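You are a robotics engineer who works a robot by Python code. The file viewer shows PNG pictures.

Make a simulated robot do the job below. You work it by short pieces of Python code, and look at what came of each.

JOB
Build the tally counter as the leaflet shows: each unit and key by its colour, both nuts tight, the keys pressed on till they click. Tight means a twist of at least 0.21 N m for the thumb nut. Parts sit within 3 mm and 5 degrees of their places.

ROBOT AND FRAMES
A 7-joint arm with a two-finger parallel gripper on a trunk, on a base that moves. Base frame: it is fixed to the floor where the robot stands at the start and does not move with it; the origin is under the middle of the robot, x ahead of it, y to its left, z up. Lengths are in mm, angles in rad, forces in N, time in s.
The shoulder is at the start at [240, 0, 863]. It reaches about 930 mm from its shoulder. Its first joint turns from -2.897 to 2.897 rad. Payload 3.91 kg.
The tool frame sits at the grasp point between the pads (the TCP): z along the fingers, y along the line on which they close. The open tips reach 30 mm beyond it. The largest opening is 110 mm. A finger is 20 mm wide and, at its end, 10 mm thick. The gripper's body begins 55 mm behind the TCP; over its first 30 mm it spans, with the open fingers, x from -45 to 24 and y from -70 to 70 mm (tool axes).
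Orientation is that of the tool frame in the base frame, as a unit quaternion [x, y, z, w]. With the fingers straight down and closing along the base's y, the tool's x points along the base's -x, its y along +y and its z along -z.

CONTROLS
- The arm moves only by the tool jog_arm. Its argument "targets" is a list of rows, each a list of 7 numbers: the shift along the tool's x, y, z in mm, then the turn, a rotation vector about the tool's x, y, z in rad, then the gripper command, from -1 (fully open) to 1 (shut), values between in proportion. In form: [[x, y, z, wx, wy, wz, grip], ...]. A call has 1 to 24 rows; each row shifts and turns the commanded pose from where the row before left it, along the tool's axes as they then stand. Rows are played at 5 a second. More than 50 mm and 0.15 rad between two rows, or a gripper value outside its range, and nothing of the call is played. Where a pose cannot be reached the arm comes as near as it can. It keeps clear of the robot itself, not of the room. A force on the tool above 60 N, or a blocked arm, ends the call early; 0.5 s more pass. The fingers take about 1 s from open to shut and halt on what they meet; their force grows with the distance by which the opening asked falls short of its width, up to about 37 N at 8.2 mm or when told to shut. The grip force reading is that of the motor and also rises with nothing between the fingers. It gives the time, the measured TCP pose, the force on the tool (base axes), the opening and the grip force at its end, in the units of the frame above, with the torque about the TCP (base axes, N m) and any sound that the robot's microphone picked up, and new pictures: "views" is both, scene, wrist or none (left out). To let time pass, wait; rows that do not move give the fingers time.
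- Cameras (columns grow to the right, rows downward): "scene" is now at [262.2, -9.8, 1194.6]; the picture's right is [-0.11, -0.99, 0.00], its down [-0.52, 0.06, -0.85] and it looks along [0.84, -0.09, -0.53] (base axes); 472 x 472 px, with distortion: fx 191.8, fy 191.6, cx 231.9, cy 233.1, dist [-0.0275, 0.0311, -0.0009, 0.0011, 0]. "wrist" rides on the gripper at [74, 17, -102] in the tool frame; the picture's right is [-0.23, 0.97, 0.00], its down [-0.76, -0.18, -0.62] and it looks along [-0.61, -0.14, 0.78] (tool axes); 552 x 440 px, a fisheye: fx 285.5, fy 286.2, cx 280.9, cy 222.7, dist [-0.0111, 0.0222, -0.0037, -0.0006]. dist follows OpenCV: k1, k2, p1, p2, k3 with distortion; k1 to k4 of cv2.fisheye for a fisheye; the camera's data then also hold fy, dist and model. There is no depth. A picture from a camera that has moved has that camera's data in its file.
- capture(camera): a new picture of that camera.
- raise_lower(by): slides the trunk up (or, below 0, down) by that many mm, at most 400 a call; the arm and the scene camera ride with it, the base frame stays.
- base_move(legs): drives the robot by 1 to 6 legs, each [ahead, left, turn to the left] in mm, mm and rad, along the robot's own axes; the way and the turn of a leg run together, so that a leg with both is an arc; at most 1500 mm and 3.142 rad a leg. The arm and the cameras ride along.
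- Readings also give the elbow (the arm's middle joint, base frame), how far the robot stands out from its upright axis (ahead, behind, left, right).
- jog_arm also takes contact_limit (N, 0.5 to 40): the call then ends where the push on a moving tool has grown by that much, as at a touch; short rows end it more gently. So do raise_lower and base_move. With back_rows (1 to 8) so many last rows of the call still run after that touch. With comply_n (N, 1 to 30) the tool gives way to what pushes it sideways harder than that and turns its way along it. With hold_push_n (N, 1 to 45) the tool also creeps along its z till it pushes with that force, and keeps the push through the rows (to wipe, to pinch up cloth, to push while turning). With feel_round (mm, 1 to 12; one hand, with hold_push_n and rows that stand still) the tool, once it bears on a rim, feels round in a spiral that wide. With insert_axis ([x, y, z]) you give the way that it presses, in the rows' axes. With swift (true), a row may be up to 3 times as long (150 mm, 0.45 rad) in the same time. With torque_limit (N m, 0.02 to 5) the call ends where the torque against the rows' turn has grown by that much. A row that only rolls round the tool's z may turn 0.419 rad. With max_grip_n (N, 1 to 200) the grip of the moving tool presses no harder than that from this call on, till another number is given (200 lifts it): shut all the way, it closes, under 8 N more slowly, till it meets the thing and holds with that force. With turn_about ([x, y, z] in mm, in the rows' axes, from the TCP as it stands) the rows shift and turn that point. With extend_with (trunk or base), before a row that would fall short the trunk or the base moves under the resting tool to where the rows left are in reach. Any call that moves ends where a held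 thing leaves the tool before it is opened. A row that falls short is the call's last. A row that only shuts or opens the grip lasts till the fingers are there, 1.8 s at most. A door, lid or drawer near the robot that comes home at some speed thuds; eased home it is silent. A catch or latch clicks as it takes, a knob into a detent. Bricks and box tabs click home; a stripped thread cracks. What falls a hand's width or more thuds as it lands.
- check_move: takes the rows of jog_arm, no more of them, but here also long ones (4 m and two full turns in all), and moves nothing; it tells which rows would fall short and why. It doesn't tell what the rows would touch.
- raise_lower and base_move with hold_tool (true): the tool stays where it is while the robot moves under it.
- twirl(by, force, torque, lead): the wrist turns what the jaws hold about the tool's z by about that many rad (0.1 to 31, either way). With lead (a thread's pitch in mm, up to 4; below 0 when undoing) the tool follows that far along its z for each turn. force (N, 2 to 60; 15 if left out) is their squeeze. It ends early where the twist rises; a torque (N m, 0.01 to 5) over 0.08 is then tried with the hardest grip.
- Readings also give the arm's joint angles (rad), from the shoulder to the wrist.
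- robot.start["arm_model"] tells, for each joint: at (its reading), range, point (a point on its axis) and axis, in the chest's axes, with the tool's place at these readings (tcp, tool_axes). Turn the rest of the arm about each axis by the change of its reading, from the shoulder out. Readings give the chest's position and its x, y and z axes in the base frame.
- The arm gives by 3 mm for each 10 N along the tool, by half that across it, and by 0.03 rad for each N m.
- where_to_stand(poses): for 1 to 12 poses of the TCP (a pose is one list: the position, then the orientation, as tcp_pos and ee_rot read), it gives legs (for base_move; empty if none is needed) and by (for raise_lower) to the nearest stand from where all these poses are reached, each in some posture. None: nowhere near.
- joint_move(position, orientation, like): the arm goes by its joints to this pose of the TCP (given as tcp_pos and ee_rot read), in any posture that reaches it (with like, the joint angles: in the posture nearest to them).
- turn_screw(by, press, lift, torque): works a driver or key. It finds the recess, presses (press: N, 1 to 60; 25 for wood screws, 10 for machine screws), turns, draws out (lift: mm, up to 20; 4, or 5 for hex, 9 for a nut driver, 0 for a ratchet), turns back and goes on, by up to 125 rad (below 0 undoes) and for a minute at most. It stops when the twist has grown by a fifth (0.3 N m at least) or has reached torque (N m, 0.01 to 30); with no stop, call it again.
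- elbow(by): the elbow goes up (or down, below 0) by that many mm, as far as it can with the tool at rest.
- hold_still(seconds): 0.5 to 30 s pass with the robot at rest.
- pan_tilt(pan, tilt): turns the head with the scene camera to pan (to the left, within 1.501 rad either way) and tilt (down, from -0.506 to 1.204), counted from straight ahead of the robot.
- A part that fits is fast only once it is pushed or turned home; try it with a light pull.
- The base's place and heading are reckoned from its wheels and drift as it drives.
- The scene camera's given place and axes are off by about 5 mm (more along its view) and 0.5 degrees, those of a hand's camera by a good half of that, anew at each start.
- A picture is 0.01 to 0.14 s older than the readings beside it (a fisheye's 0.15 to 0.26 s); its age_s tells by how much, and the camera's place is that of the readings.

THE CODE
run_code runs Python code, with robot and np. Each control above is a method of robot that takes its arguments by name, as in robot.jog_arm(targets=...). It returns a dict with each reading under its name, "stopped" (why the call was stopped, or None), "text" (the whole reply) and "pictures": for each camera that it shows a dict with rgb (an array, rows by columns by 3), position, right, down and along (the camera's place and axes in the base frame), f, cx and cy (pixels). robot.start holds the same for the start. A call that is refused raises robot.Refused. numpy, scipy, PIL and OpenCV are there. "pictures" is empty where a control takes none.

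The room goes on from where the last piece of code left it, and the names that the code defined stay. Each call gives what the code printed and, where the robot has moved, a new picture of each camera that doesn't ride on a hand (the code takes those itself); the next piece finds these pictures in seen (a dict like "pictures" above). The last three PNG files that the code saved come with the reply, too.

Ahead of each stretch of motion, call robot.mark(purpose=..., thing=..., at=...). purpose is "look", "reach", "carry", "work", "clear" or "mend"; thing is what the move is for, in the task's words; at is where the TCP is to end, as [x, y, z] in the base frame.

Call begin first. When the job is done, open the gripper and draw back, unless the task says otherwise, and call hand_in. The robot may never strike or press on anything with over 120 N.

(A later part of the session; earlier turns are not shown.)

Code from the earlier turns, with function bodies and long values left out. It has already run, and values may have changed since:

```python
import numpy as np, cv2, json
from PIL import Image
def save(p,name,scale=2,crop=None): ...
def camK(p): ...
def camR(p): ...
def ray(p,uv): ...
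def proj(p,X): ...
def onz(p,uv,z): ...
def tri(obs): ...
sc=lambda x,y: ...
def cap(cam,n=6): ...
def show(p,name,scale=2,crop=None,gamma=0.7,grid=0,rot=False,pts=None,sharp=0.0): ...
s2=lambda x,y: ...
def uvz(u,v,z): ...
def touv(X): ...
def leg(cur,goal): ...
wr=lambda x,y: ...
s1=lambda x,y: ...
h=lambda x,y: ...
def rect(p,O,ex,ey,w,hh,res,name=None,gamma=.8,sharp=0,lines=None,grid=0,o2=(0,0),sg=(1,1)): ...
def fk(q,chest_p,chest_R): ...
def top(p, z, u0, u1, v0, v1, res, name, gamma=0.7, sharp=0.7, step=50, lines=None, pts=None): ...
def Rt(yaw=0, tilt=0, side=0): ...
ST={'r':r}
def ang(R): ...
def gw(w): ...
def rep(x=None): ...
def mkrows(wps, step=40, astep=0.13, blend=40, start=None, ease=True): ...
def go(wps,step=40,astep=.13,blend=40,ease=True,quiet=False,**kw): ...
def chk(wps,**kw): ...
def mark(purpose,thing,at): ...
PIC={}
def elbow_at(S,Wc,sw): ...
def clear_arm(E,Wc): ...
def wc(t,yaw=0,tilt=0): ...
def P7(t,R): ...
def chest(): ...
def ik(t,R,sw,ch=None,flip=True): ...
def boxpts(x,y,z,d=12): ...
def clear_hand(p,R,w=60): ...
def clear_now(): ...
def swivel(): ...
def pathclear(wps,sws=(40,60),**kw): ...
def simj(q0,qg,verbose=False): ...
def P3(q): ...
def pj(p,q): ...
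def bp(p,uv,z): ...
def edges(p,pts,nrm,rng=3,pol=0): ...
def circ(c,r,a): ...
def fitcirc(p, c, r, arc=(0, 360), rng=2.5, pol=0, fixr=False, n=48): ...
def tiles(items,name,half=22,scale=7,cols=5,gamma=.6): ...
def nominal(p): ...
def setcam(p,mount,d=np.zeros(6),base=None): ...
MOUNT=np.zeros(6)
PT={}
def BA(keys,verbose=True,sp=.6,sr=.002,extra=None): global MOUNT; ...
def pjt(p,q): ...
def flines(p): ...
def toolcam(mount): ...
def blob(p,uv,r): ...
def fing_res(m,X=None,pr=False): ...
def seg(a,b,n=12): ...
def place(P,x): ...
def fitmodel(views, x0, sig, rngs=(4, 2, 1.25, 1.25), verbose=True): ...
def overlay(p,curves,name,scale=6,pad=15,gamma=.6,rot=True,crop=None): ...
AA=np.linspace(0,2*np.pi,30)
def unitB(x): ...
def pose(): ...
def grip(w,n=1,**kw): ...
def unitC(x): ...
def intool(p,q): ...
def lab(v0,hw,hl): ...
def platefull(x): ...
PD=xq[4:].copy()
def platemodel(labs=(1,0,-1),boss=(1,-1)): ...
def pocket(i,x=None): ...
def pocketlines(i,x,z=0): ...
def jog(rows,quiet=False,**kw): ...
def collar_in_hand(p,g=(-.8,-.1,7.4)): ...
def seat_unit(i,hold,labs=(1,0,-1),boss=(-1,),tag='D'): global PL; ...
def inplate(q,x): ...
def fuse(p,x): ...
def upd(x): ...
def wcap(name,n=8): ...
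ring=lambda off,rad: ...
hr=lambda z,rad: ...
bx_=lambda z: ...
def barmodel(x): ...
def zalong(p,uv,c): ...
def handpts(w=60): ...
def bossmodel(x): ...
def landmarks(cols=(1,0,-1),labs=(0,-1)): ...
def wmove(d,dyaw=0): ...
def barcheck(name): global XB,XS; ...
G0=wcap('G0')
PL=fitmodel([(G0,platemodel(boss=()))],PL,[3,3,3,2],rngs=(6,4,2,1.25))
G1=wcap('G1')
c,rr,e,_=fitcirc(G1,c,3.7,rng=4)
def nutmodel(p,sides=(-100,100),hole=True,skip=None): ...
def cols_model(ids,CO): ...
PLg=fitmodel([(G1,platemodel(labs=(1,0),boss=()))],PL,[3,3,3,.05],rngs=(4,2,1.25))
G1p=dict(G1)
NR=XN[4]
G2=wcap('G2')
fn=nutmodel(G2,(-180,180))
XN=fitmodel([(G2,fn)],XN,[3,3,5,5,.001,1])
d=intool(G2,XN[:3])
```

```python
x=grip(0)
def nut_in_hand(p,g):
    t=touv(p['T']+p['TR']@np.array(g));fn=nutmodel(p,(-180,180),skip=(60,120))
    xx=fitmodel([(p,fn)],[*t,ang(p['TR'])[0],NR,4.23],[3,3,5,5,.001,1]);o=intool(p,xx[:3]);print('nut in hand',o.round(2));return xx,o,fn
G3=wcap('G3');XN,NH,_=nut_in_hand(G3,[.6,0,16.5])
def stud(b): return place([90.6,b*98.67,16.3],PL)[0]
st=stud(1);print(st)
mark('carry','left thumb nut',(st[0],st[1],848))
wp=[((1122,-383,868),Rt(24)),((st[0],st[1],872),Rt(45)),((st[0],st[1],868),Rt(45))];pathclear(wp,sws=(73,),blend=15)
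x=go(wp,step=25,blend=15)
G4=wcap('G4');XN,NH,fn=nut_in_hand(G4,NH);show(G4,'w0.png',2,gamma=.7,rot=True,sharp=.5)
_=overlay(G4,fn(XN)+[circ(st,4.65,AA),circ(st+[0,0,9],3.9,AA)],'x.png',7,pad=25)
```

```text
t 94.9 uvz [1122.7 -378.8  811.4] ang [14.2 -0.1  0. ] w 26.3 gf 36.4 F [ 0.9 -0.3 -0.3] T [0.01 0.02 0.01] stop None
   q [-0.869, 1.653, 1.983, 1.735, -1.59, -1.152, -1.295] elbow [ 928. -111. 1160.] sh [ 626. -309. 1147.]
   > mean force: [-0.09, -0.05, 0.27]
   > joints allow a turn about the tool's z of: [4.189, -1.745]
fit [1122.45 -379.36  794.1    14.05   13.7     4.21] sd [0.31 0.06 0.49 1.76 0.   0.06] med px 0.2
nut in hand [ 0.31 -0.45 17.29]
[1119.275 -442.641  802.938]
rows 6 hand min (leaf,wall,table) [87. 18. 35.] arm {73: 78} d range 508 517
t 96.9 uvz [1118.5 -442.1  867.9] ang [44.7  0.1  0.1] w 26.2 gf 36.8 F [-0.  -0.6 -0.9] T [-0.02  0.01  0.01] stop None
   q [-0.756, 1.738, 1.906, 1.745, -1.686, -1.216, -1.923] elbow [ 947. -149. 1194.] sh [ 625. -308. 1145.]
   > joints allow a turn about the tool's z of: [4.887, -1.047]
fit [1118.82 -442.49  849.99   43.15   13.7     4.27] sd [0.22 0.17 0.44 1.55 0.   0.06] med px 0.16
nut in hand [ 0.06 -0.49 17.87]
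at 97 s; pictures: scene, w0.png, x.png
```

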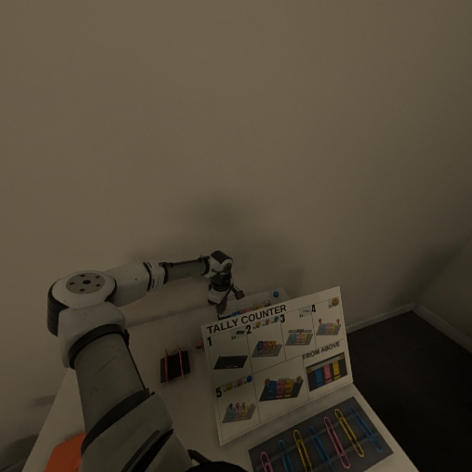

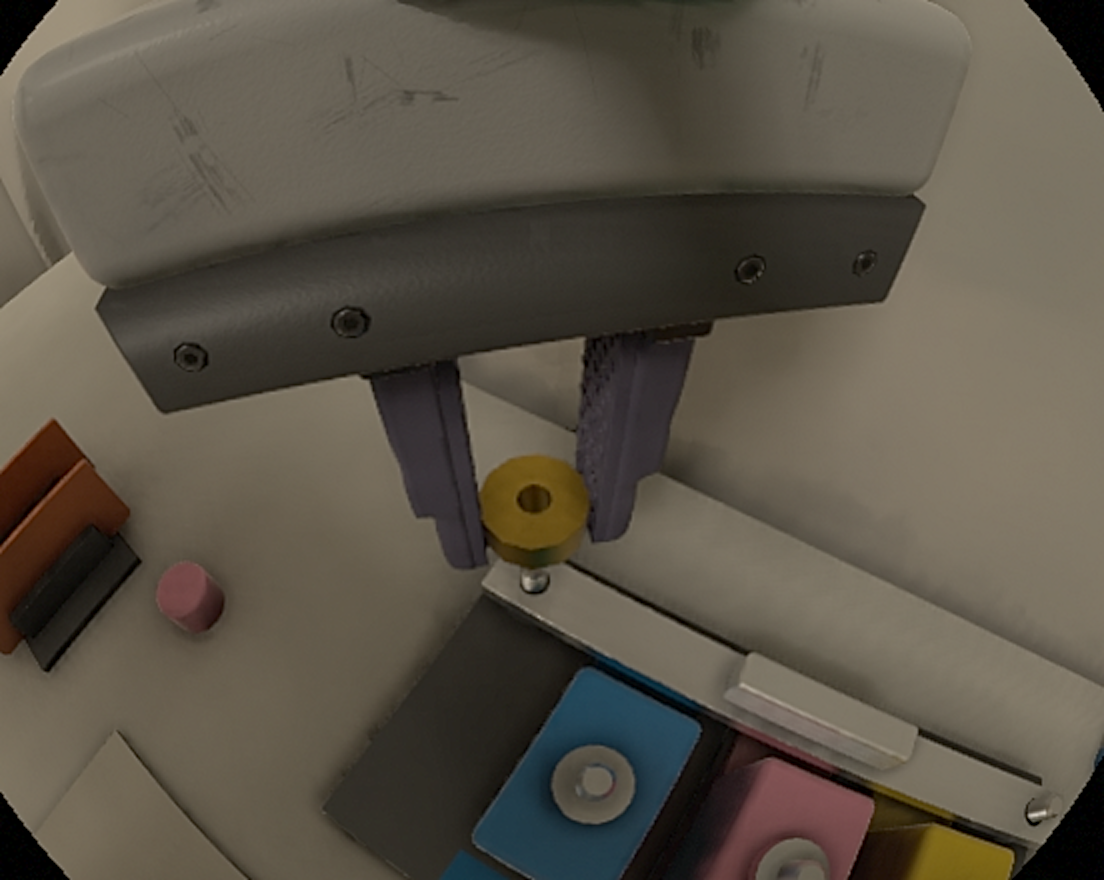

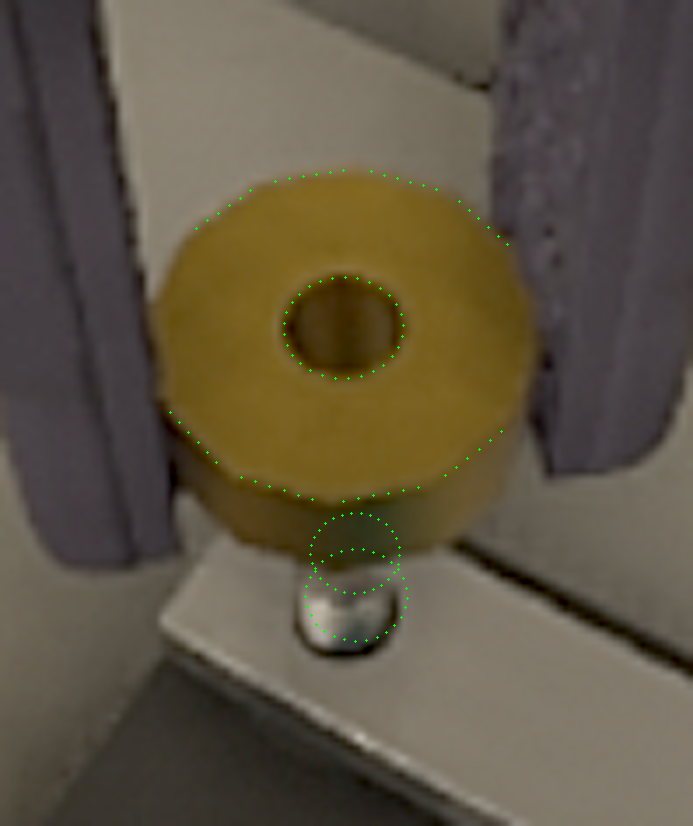

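```python
LM={}
for i in (1,0,-1):
    c,rr,e,_=fitcirc(G0,place([40,i*PD[0],53],PL)[0],9,rng=3,arc=(50,310));LM['c%d'%i]=np.r_[inplate(c,PL),rr]
for b in (1,-1):
    c,rr,e,_=fitcirc(G0,stud(b),4.65,rng=2,arc=(80,280),pol=1,fixr=True);LM['h%d'%b]=np.r_[inplate(c,PL),rr]
for k,v in LM.items(): print(k,v)
def lmmodel(p,keys,labs=()):
    def fn(x):
        C=[];cp_=touv(p['position'])
        for k in keys:
            c=place(LM[k][:3],x)[0];a0=np.arctan2(c[1]-cp_[1],c[0]-cp_[0])
            if k not in fn.a: fn.a[k]=a0
            C.append((circ(c,LM[k][3],fn.a[k]+np.radians(np.linspace(50,310,30) if k[0]=='c' else np.linspace(85,275,20))),0 if k[0]=='c' else -1))
        return C+[(place(c,x),0) for i in labs for c in lab(i*PD[0],PD[1],PD[2])]
    fn.a={};return fn
fn=lmmodel(G4,['c1','h1','h-1']);PL=fitmodel([(G4,fn)],PL+[-1.5,0,0,0],[3,3,3,2],rngs=(3,2,1.25,1.25))
im=overlay(G4,fn(PL)+[circ(stud(1)+[0,0,9],3.9,AA)]+lmmodel(G4,['c0'],(1,))(PL),'x.png',4.5,pad=15)
c,rr,e,_=fitcirc(G4,stud(1),4.65,rng=2,arc=(80,280),pol=1,fixr=True);print('hole',c,'stud',stud(1),'nut',XN[:3],'tool axis',touv(G4['T']))
```

```text
c1 [40.8   51.36  53.     9.091]
c0 [40.681  0.079 53.     9.023]
c-1 [ 40.63  -51.016  53.      9.083]
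h1 [90.23  98.074 16.3    4.65 ]
h-1 [ 89.259 -98.169  16.3     4.65 ]
fit [1027.76 -541.66  787.6     0.69] sd [0.08 0.08 0.19 0.06] med px 0.21
hole [1116.727 -443.156  803.903] stud [1117.161 -441.9    803.903] nut [1118.823 -442.495  849.994] tool axis [1118.53  -442.141  867.866]
at 97 s; pictures: x.png
```

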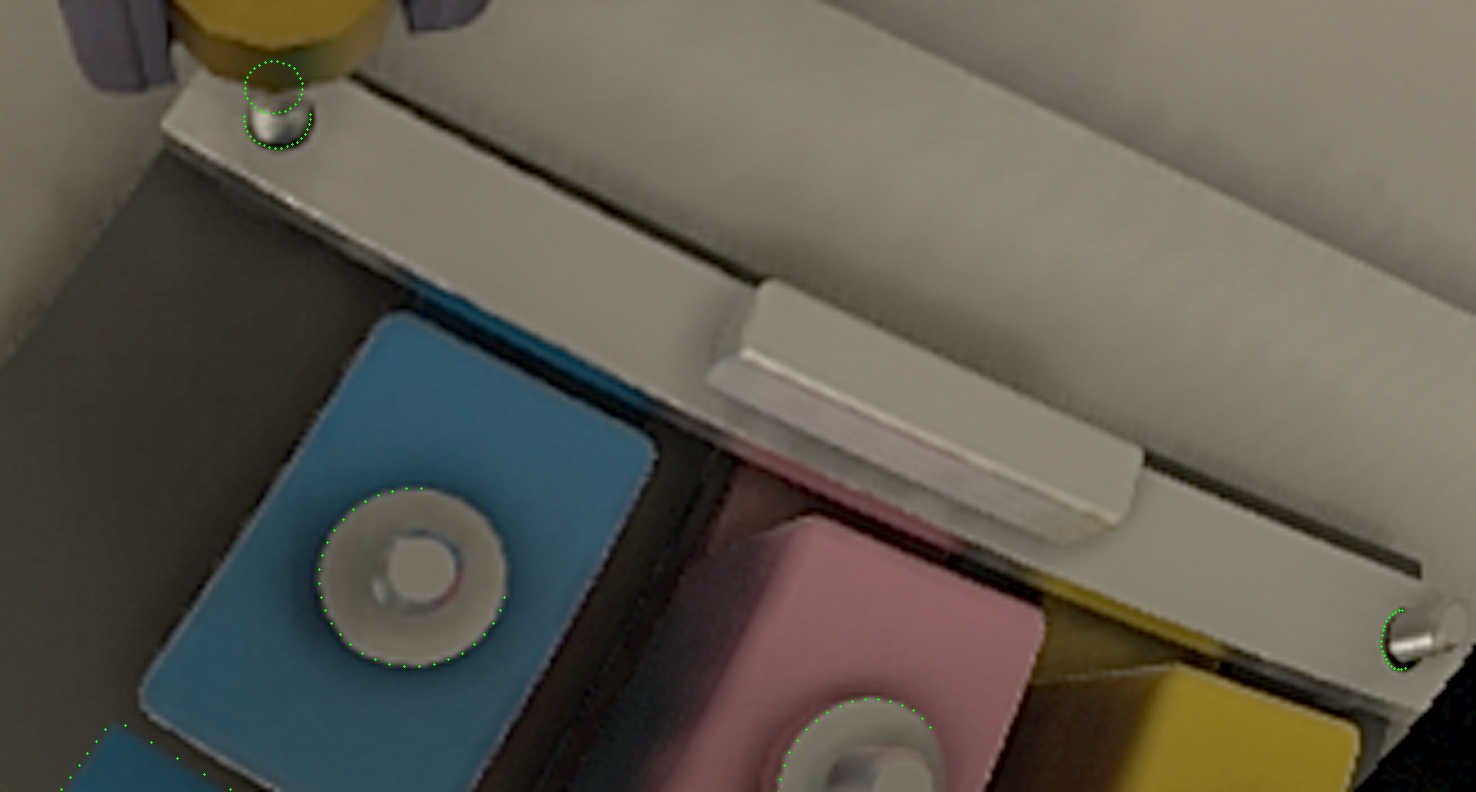

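```python
SO={1:inplate([1117.1,-442.2,803.9],PL)}
for i in (1,0):
    c,rr,e,_=fitcirc(G4,place(LM['c%d'%i][:3],PL)[0],9,rng=2,arc=(50,310) if i else (-60,110));print(inplate(c,PL),rr)
x=jog([wmove([-1.6,.3,-9]),wmove([0,0,-7.5])])
def nutcheck(name,b,keys,labs):
    global PL
    p=wcap(name);fn=lmmodel(p,keys,labs);PL=fitmodel([(p,fn)],PL,[3,3,3,2],rngs=(4,2,1.25,1.25));xx,o,f2=nut_in_hand(p,NH)
    n=touv(p['T']+p['TR']@NH);s_=place(SO[b],PL)[0];print('stud foot - nut top',(s_-n).round(2),'by fit',(s_-xx[:3]).round(2));_=overlay(p,fn(PL)+f2(xx),'x.png',4,pad=25);return s_-n
NH=np.array([.3,-.47,17.3])
d=nutcheck('G5',1,['c1','c0'],(1,))
```

```text
[40.787 51.443 53.   ] 9.046876129909988
[40.936  0.379 53.   ] 8.786016317406066
t 97.7 uvz [1117.9 -442.7  851.3] ang [44.7  0.1  0.1] w 26.2 gf 37.3 F [-0.5 -0.3  0. ] T [-0.01 -0.01 -0.02] stop None
   q [-0.75, 1.712, 1.925, 1.738, -1.658, -1.201, -1.929] elbow [ 947. -151. 1184.] sh [ 625. -308. 1145.]
   > joints allow a turn about the tool's z of: [4.887, -1.047]
fit [1028.93 -542.24  784.94    0.87] sd [0.08 0.09 0.24 0.11] med px 0.05
fit [1118.2  -442.94  833.35   44.     13.7     4.22] sd [0.22 0.16 0.42 1.52 0.   0.06] med px 0.16
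nut in hand [-0.01 -0.45 17.98]
stud foot - nut top [ -0.03   0.66 -32.8 ] by fit [ -0.23   0.43 -32.12]
at 98 s; pictures: scene, x.png
```

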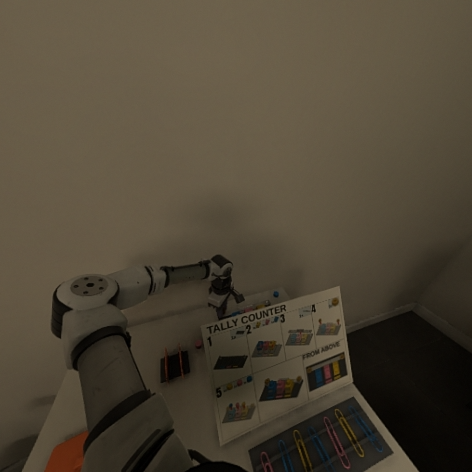

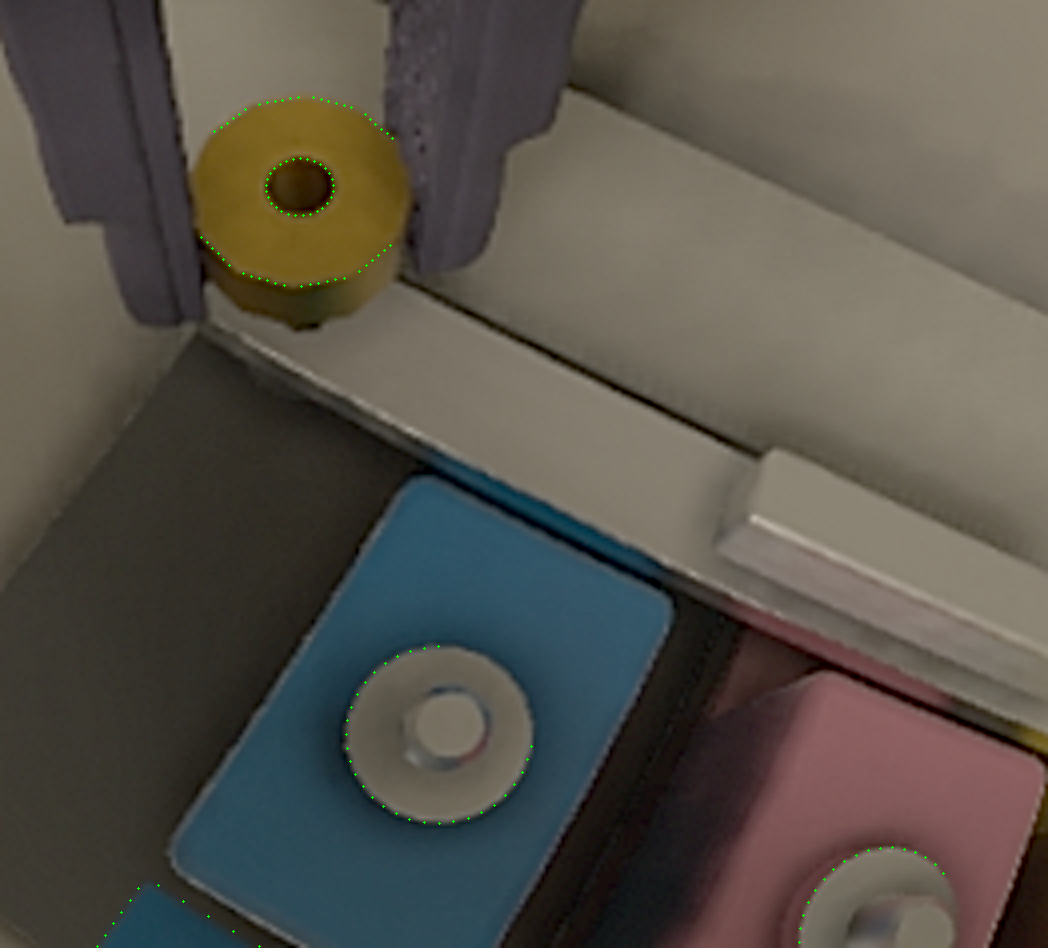

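```python
x=jog([wmove([-.1,.4,-2])]+[wmove([0,0,-1.2])]*8,contact_limit=3.5)
d=nutcheck('G6',1,['c1','c0'],(1,))
```

```text
t 99.1 uvz [1117.9 -442.6  847.2] ang [44.7  0.1 -0. ] w 26.2 gf 37.0 F [ 1.3  0.3 -0.5] T [ 0.   -0.04  0.02] stop stopped in row 5: the force on the tool changed by as much as was asked; the commanded pose now lies on the row's line, as far along as the tool got
   q [-0.75, 1.705, 1.93, 1.738, -1.649, -1.197, -1.932] elbow [ 952. -148. 1182.] sh [ 625. -308. 1145.]
   > joints allow a turn about the tool's z of: [4.887, -1.047]
   > stopped in row 5: the force on the tool changed by as much as was asked; the commanded pose now lies on the row's line, as far along as the tool got
fit [1029.01 -542.61  786.65    0.89] sd [0.08 0.1  0.22 0.11] med px 0.04
fit [1118.19 -443.03  829.41   44.03   13.7     4.14] sd [0.22 0.16 0.42 1.49 0.   0.06] med px 0.14
nut in hand [ 0.14 -0.46 17.77]
stud foot - nut top [ -0.07   0.3  -26.93] by fit [ -0.18   0.18 -26.46]
at 99 s; pictures: scene, x.png
```

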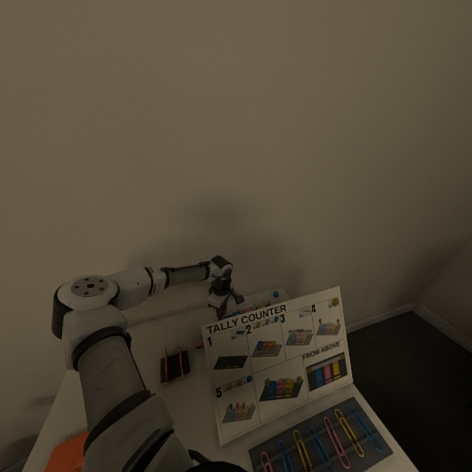

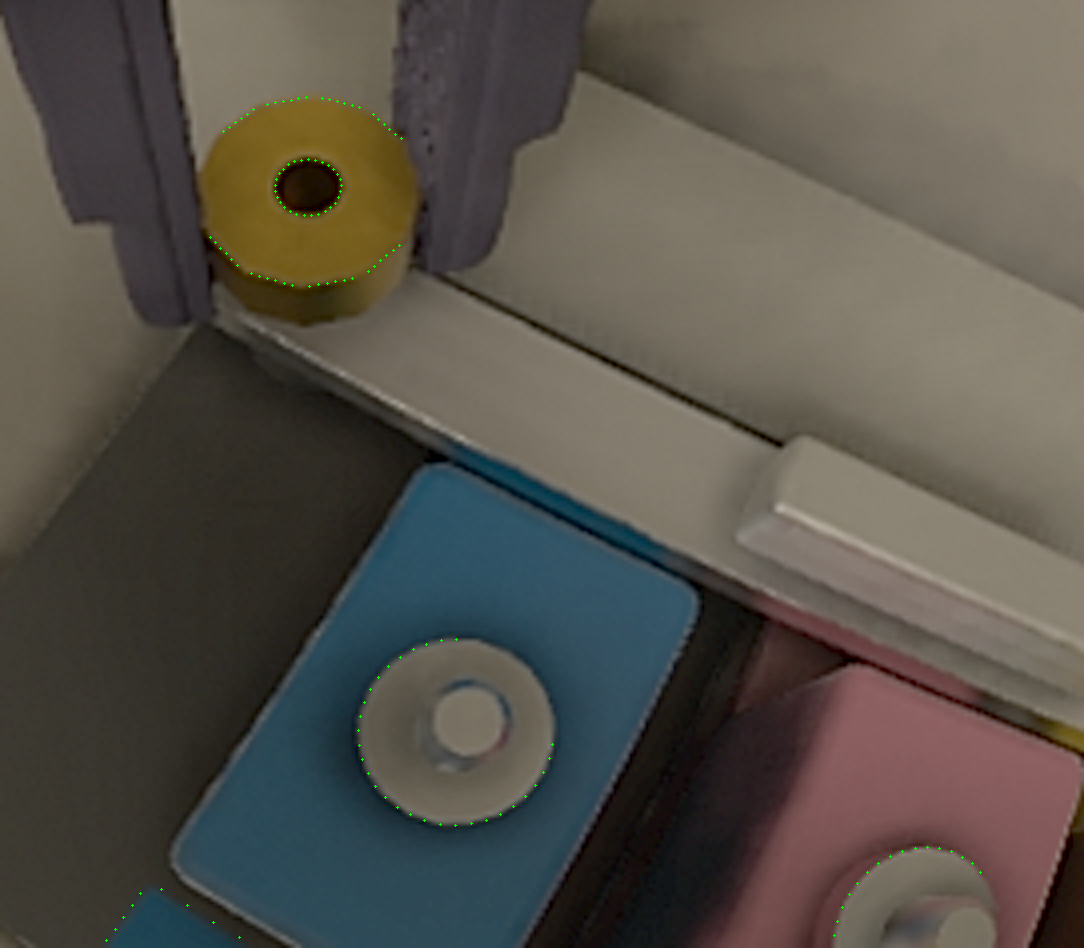

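```python
mark('work','left thumb nut',(1118,-442.6,838))
x=jog([[0,0,0]]*2+[[0,0,0,0,0,.3]]*8,hold_push_n=5)
G7=wcap('G7');show(G7,'w0.png',2,gamma=.7,rot=True,sharp=.5);_=nut_in_hand(G7,NH)
```

```text
t 101.6 uvz [1115.7 -444.9  841.5] ang [-92.7   0.4  -0.2] w 26.2 gf 36.6 F [-1.3 -6.4  3.6] T [-0.12  0.08  0.03] stop None
   q [-0.782, 1.588, 1.84, 1.735, -1.55, -1.299, 0.463] elbow [ 945. -141. 1143.] sh [ 625. -309. 1145.]
   > joints allow a turn about the tool's z of: [2.443, -3.491]
fit [1115.2  -444.68  824.28  -93.92   13.7     4.16] sd [0.09 0.28 0.47 1.73 0.   0.06] med px 0.2
nut in hand [ 0.33 -0.49 17.2 ]
at 102 s; pictures: scene, w0.png
```

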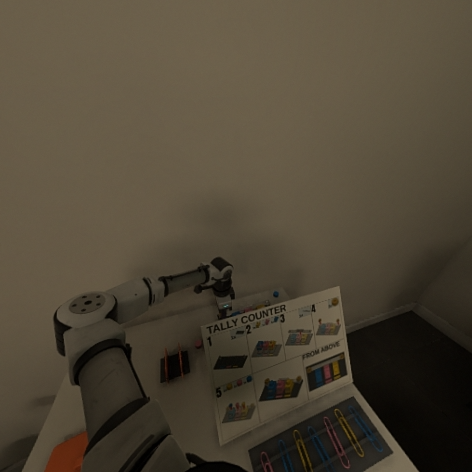

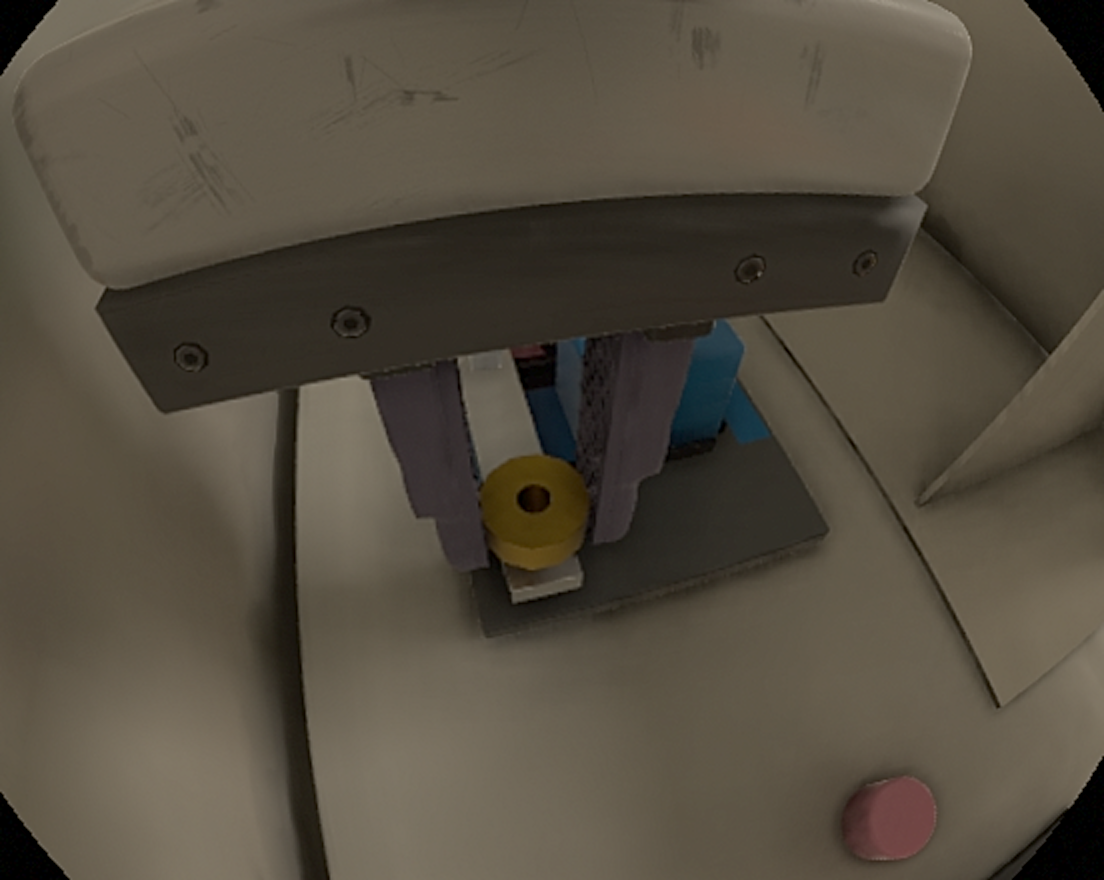

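```python
ln=[place(np.array([[-9.5,115.5,0],[108.5,115.5,0],[108.5,60,0]]),PL),place(np.array([[-9.5,115.5,0],[-9.5,30,0]]),PL)]+[place(c,PL) for c in lab(PD[0],PD[1],PD[2])]
_=top(G7,786.5,1000,1160,-520,-400,.15,'t1.png',step=10,gamma=.5,lines=ln)
_=top(PIC['G6'],786.5,1000,1160,-520,-400,.15,'t2.png',step=10,gamma=.5,lines=ln)
for k in ('G0','G4','G5','G6','G7'):
    c,rr,e,_=fitcirc(PIC[k],PT['pkey'],11.8,rng=4,arc=(-100,100),fixr=True);print(k,c,e)
x=upd(robot.hold_still(seconds=.5));rep(x)
```

```text
G0 [1041.762 -331.603  792.672] 0.09034897842319722
G4 [1039.402 -330.913  792.672] 0.13970995629408278
G5 [1040.531 -333.616  792.672] 0.0963746171271063
G6 [1040.341 -332.416  792.672] 0.07137778757354837
G7 [1041.345 -332.459  792.672] 0.05992982217467639
t 102.1 uvz [1116.8 -444.9  842.2] ang [-92.8   0.4  -0.1] w 26.2 gf 36.8 F [-1.6 -5.4  4.9] T [-0.13  0.1   0.  ] stop None
   q [-0.778, 1.599, 1.85, 1.733, -1.557, -1.285, 0.464] elbow [ 945. -141. 1147.] sh [ 625. -308. 1147.]
   > mean force: [0.28, -5.43, 3.99]
at 102 s; pictures: scene, t1.png, t2.png
```

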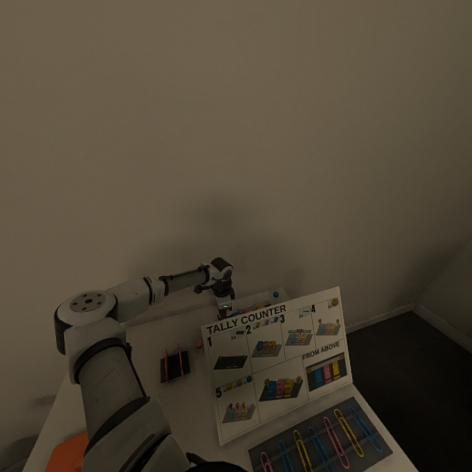

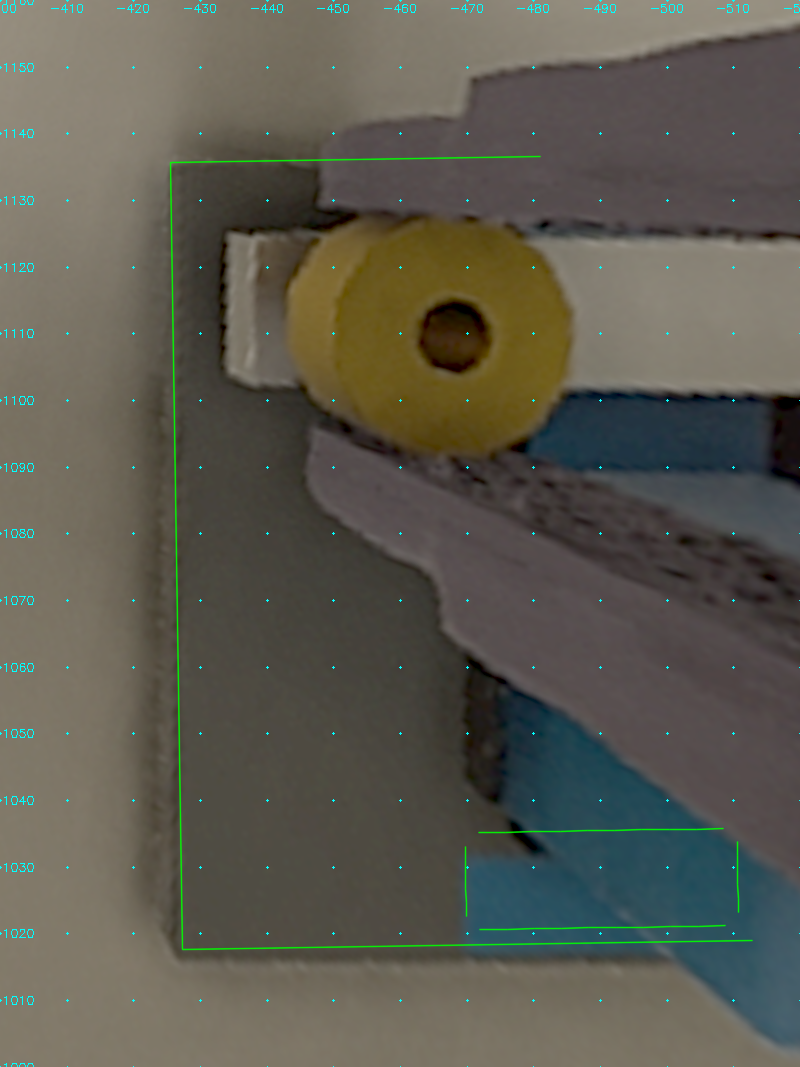

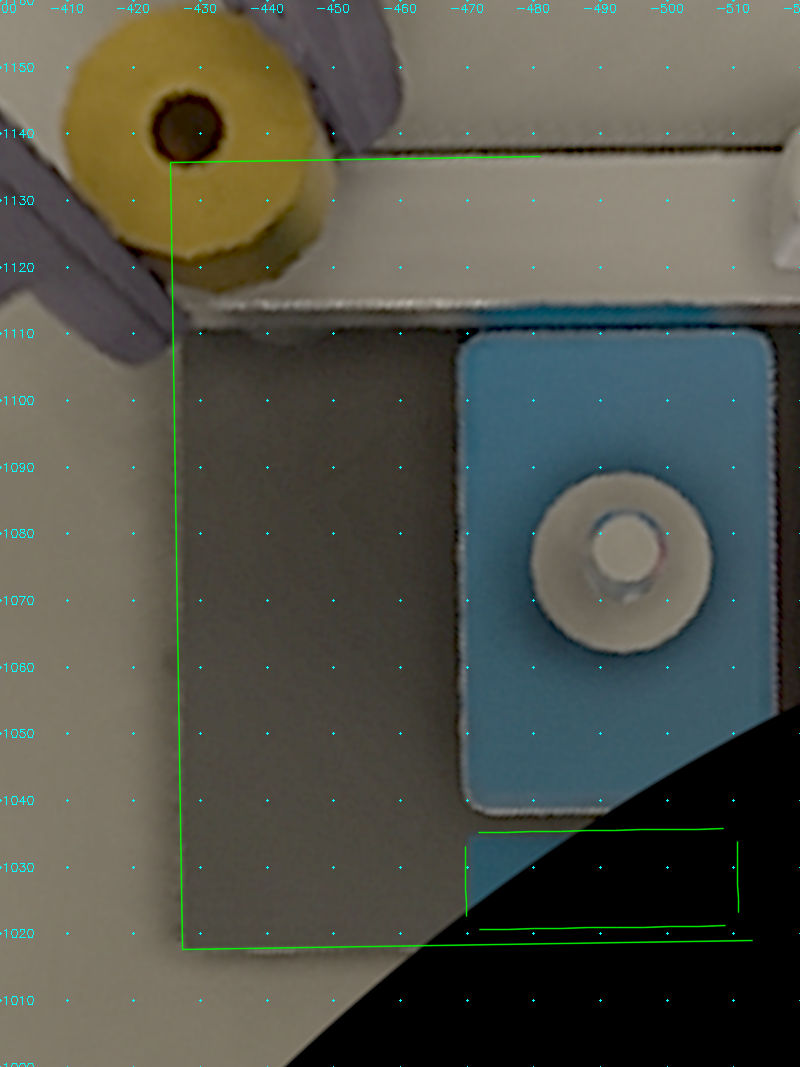

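```python
x=jog([wmove([-.6,-2.5,.8])+[1.],[0,0,0,0,0,0,gw(35)]]+[[0,0,0,0,0,-2.618/7,gw(35)]]*7)
def nut_state(name,b=1,keys=('c1','c0'),labs=(1,),g=None,img='x.png'):
    global PL
    p=wcap(name);t=touv(p['T']+p['TR']@(NH if g is None else np.array(g)));c,rr,e,_=fitcirc(p,t,4.2,rng=7,pol=1,fixr=True);best=None
    for y0 in (0,10,20):
        fn=nutmodel(p,(-180,180),skip=(60,120) if p['w']<30 else None);xx=fitmodel([(p,fn)],[*c,y0,NR,4.2],[3,3,5,10,.001,1],verbose=False)
        if best is None or abs(xx[3]-y0)<best[0]: best=(abs(xx[3]-y0),xx,fn)
    _,xx,f2=best;print('nut',xx[:4].round(1),'in tool',intool(p,xx[:3]).round(2));C=f2(xx)
    if keys:
        fn=lmmodel(p,list(keys),labs);PL=fitmodel([(p,fn)],PL,[4,4,3,3],rngs=(7,5,3,2,1.25));print('nut in plate',inplate(xx[:3],PL).round(2));C=C+fn(PL)
    _=overlay(p,C,img,4,pad=35);return intool(p,xx[:3])
o=nut_state('G8')
```

```text
t 104.8 uvz [1115.8 -444.6  840.5] ang [57.7  0.   0.2] w 35.3 gf 0.0 F [-1.  -0.3  0.2] T [ 0.01 -0.01 -0.01] stop None
   q [-0.778, 1.581, 1.838, 1.733, -1.538, -1.309, -2.169] elbow [ 945. -140. 1139.] sh [ 626. -308. 1146.]
   > joints allow a turn about the tool's z of: [5.061, -0.873]
nut [1117.3 -440.8  823.8   -0.9] in tool [-4.03  0.69 16.65]
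fit [1031.09 -543.89  787.46    3.16] sd [0.19 0.13 0.42 0.2 ] med px 0.0
nut in plate [91.79 98.19 36.36]
at 105 s; pictures: scene, x.png
```

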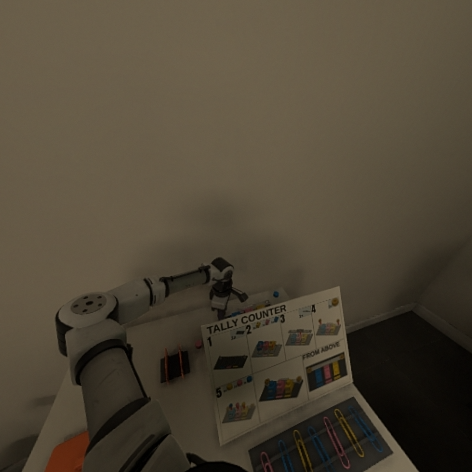

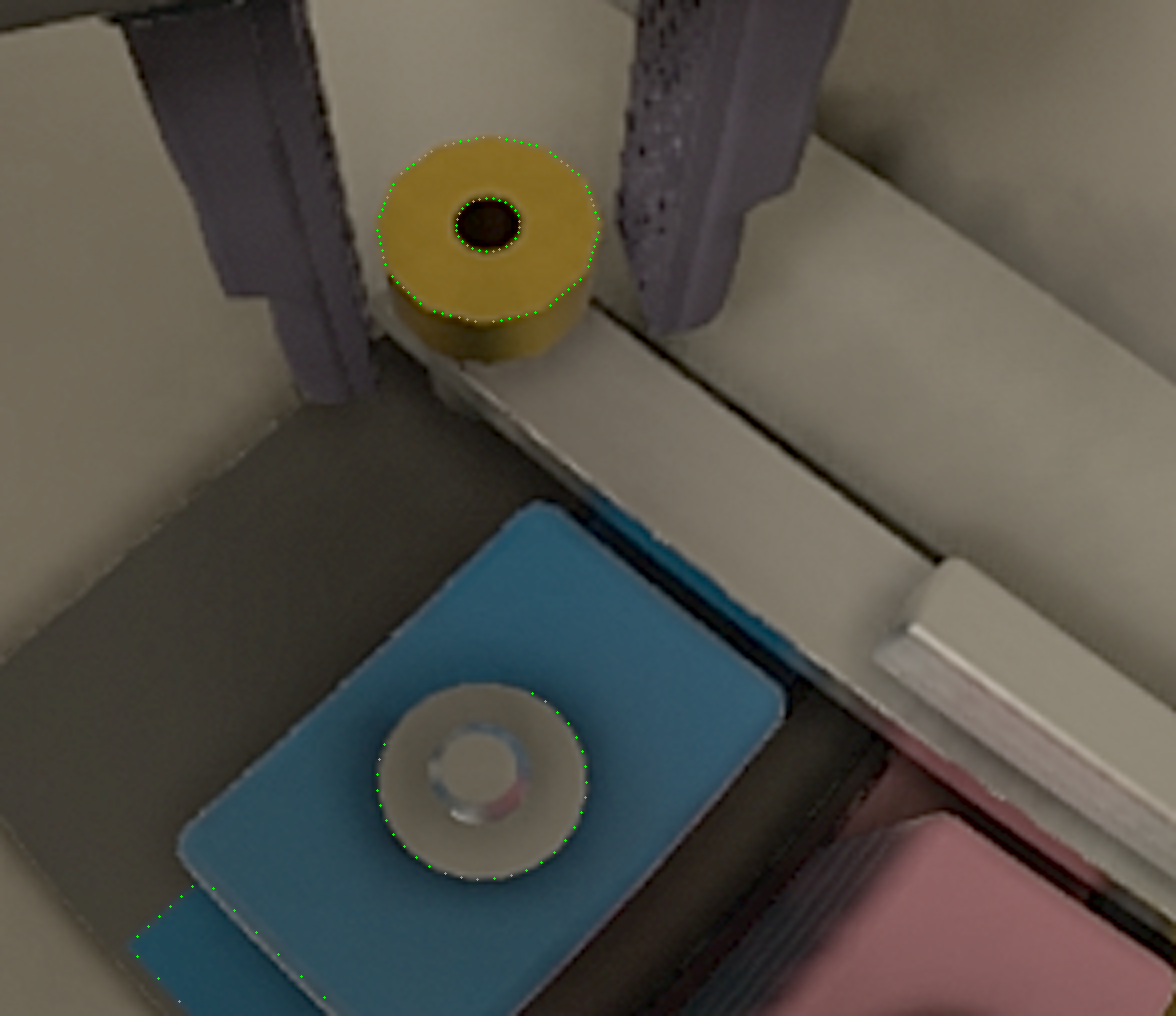

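```python
for k in ('G0','G4','G5','G6','G8'):
    p=PIC[k];c,rr,e,_=fitcirc(p,PT['pkey'],11.8,rng=4,arc=(-100,100),fixr=True);c2,r2,e2,_=fitcirc(p,(1069,-490.5,840),9,rng=5,arc=(50,310));print(k,'key',c.round(1),'collar',c2.round(1),round(r2,2),(c2-c).round(1))
ln=[place(np.array([[-9.5,115.5,0],[108.5,115.5,0],[108.5,60,0]]),[1029.01,-542.61,786.65,.89]),place(np.array([[-9.5,115.5,0],[-9.5,30,0]]),[1029.01,-542.61,786.65,.89])]
_=top(PIC['G8'],786.5,1000,1160,-520,-400,.15,'t1.png',step=10,gamma=.5,lines=ln)
M_f=MOUNT.copy();KEYS=['W2','A','B1','B2','B3','B4','B6','C1','C2','D1','D2','D3','D4','D5']
BA(KEYS,verbose=['nutL','pkey','lab0','mat'],sp=1.0,sr=.0012);M_nf=MOUNT.copy();MOUNT=M_f.copy()
```

```text
G0 key [1041.8 -331.6  792.7] collar [1070.  -490.6  840. ] 9.07 [  28.2 -159.    47.3]
G4 key [1039.4 -330.9  792.7] collar [1068.  -489.7  840. ] 9.09 [  28.6 -158.8   47.3]
G5 key [1040.5 -333.6  792.7] collar [1068.8 -490.1  840. ] 8.92 [  28.2 -156.5   47.3]
G6 key [1040.3 -332.4  792.7] collar [1069.  -490.6  840. ] 9.04 [  28.7 -158.2   47.3]
G8 key [1036.2 -332.4  792.7] collar [1069.  -490.4  840. ] 9.06 [  32.8 -158.    47.3]
cost 48.3 mount [ 2.29 -2.52  0.05] [-0.11 -0.12 -0.35] +- [0.7  0.64 2.  ] [0.11 0.1  0.15]
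W2 [1.2 0.1 0.6] [-0.03 -0.1   0.  ]; A [-1.2 -0.   0.4] [ 0.09  0.07 -0.13]; B1 [ 1.3 -0.5 -1.2] [ 0.01 -0.01  0.01]; B2 [0.2 3.1 1.2] [ 0.02 -0.02  0.07]; B3 [-0.3 -0.1 -0.3] [-0.    0.   -0.01]; B4 [-0.8 -1.4  0.1] [-0.01  0.   -0.02]; B6 [-0.6 -0.4 -0.7] [ 0.    0.02 -0.01]; C1 [ 0.2 -1.3 -1.2] [-0.07 -0.01 -0.01]; C2 [ 0.1  0.2 -0.9] [ 0.01 -0.    0.01]; D1 [-0.9 -0.6  2.4] [-0.03 -0.    0.1 ]; D2 [ 0.9  0.7 -0.5] [ 0. -0. -0.]; D3 [ 0.1 -0.1 -0. ] [-0. -0. -0.]; D4 [ 0.3 -0.5 -0.3] [-0.02 -0.    0.04]; D5 [-0.4  0.8  0.4] [ 0.01  0.   -0.  ]; 
nutL [1120.5 -378.5  792.5] [0.6 0.6 2.2] {'W2': 0.1, 'A': 0.0, 'B2': 0.1, 'B3': 0.1, 'B4': 0.0, 'B6': 0.1}
pkey [1039.9 -333.7  790.6] [0.4 0.5 2.2] {'A': 0.0, 'B2': 0.2, 'B3': 0.1, 'B4': 0.1, 'C1': 0.3, 'D1': 1.1}
mat [ 759.  -409.8  774.2] [1.2 1.8 2.9] {'W2': 0.1, 'B1': 0.7, 'B2': 0.5}
lab0 [1056.8 -542.5  786.1] [0.8 0.7 2.2] {'A': 0.1, 'C1': 0.0, 'C2': 0.1, 'D4': 0.0, 'D5': 0.0}
at 105 s; pictures: t1.png
```

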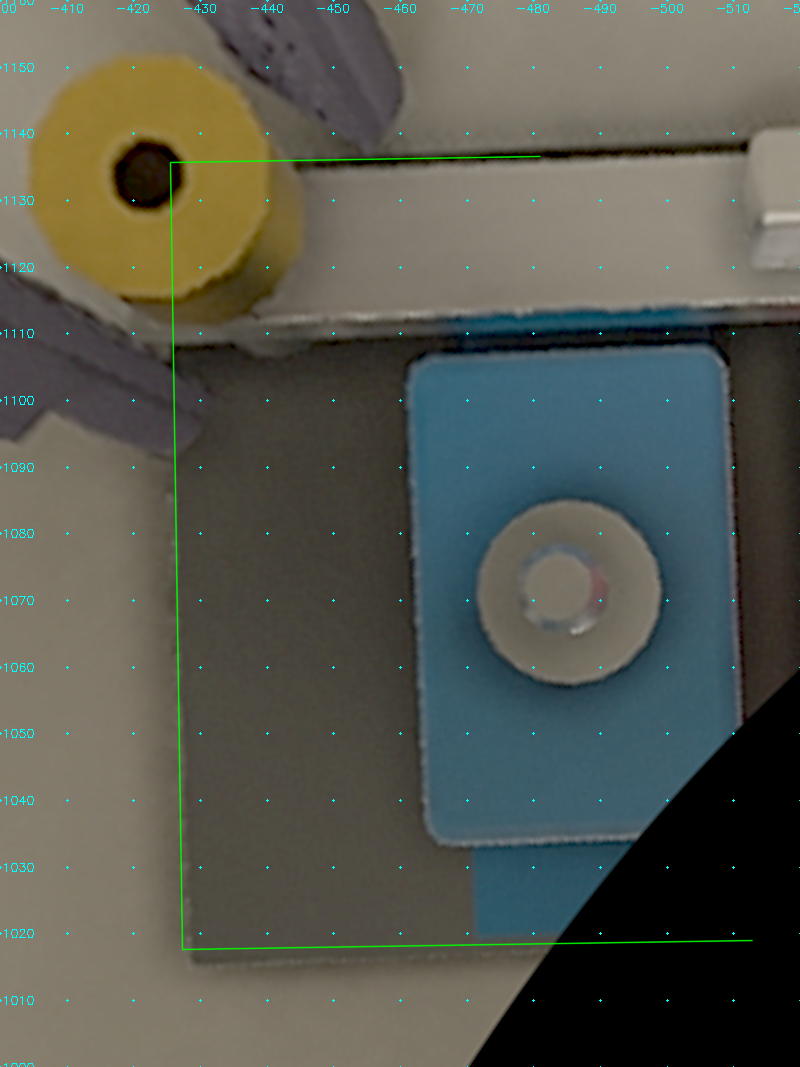

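```python
x=upd(robot.hold_still(seconds=.5));rep(x)
PL=np.array([1029.5,-542.8,786.7,1.2]);o=nut_state('G9',keys=('c1',))
p=PIC['G9'];c,rr,e,_=fitcirc(p,PT['pkey'],11.8,rng=4,arc=(-100,100),fixr=True);print(c,p['age_s'])
```

```text
t 105.3 uvz [1116.5 -444.5  840. ] ang [57.6  0.1  0.1] w 35.3 gf 0.1 F [-0.6 -0.3  0.1] T [ 0.02 -0.    0.  ] stop None
   q [-0.778, 1.581, 1.838, 1.733, -1.538, -1.309, -2.166] elbow [ 945. -140. 1139.] sh [ 626. -308. 1146.]
   > mean force: [0.1, 0.14, 0.18]
nut [1118.2 -441.   823.3   -2.5] in tool [-3.86  0.41 16.76]
fit [1029.02 -541.66  787.2     1.56] sd [0.19 0.13 0.38 0.19] med px 0.12
nut in plate [91.85 98.2  36.07]
[1040.008 -328.429  790.617] 0.181
at 105 s; pictures: scene, x.png
```

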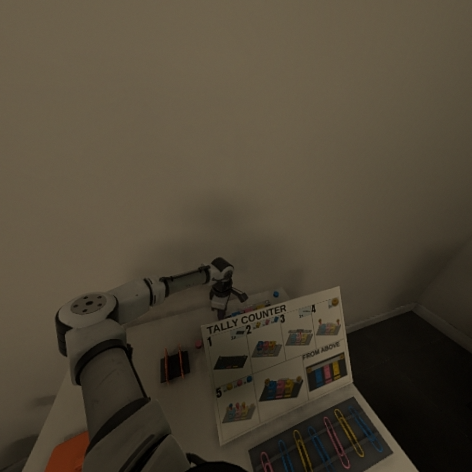

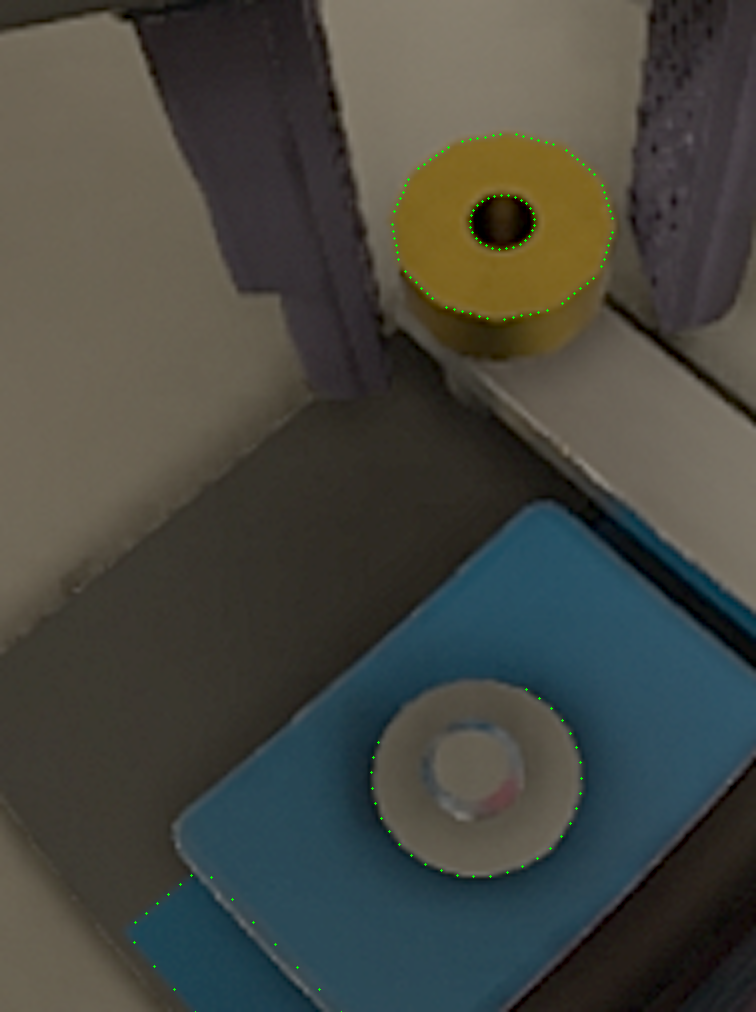

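```python
MOUNT=M_f+np.array([1.7,.15,0,0,0,0])
x=jog([[-2.1,.5,0]],quiet=True)
x=upd(robot.twirl(by=2.6,force=15,torque=0.33,lead=1.25));rep(x);ST['g']=gw(x['gripper_width'])
o=nut_state('G10',keys=())
```

```text
t 111.7 uvz [1116.5 -443.   839.8] ang [-91.7   0.1   0.1] w 41.7 gf 0.0 F [-0.6  0.  -0.9] T [-0.04  0.03  0.  ] stop None
   q [-0.827, 1.307, 1.606, 1.738, -1.304, -1.58, 0.483] elbow [ 929. -136. 1050.] sh [ 625. -309. 1146.]
   > mean force: [-0.04, 0.72, 1.04]
   > fingers rolled: 2.601
   > strokes: 2
nut [1116.1 -442.6  824.8   -1.9] in tool [ 0.46 -0.43 15.01]
at 112 s; pictures: scene, x.png
```

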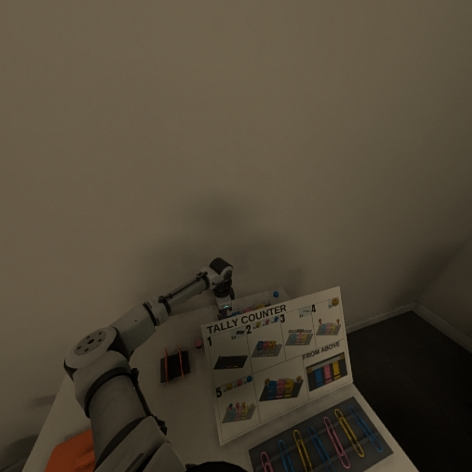

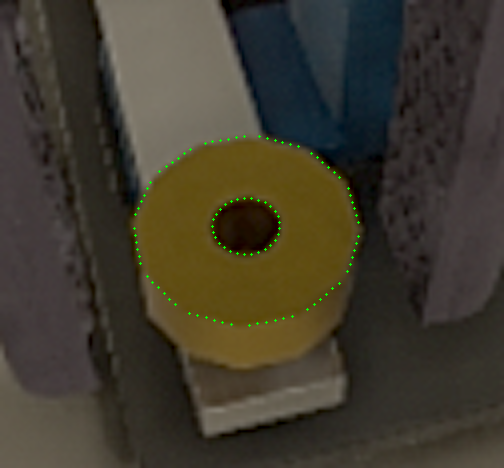

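```python
print(clear_now())
ims=[]
for k in ('G7','G10'):
    p=PIC[k];setcam(p,MOUNT,p['d']);show(p,'x.png',8,(245,128,325,220),gamma=.55,grid=10,sharp=.5);ims.append(np.array(Image.open('x.png')))
    endm=lambda x:[(place(seg((-8,0,0),(8,0,0)),x),0)]
    xe=fitmodel([(p,endm)],[*bp(p,(278,141.7),795),0],[.01,3,.01,3],verbose=False)
    c,rr,e,_=fitcirc(p,(1116,-443,824.5),4.2,rng=5,pol=1);print(k,'bar end',xe,'nut',c,'diff',c[1]-xe[1])
Image.fromarray(np.hstack(ims)).save('x.png')
SG=cap('scene');show(SG,'s.png',4,(50,240,400,472),gamma=.55)
```

```text
('hand(leaf,wall,table)', (np.float64(122.0), np.float64(35.0), np.float64(45.0)), 'arm', np.float64(53.0), 'sw', np.float64(101.0))
G7 bar end [1115.937 -428.856  795.      -0.653] nut [1115.546 -442.95   824.5  ] diff -14.094135413917968
G10 bar end [1116.865 -428.9    795.       0.526] nut [1116.184 -442.704  824.5  ] diff -13.804375103749805
at 112 s; pictures: x.png, s.png
```

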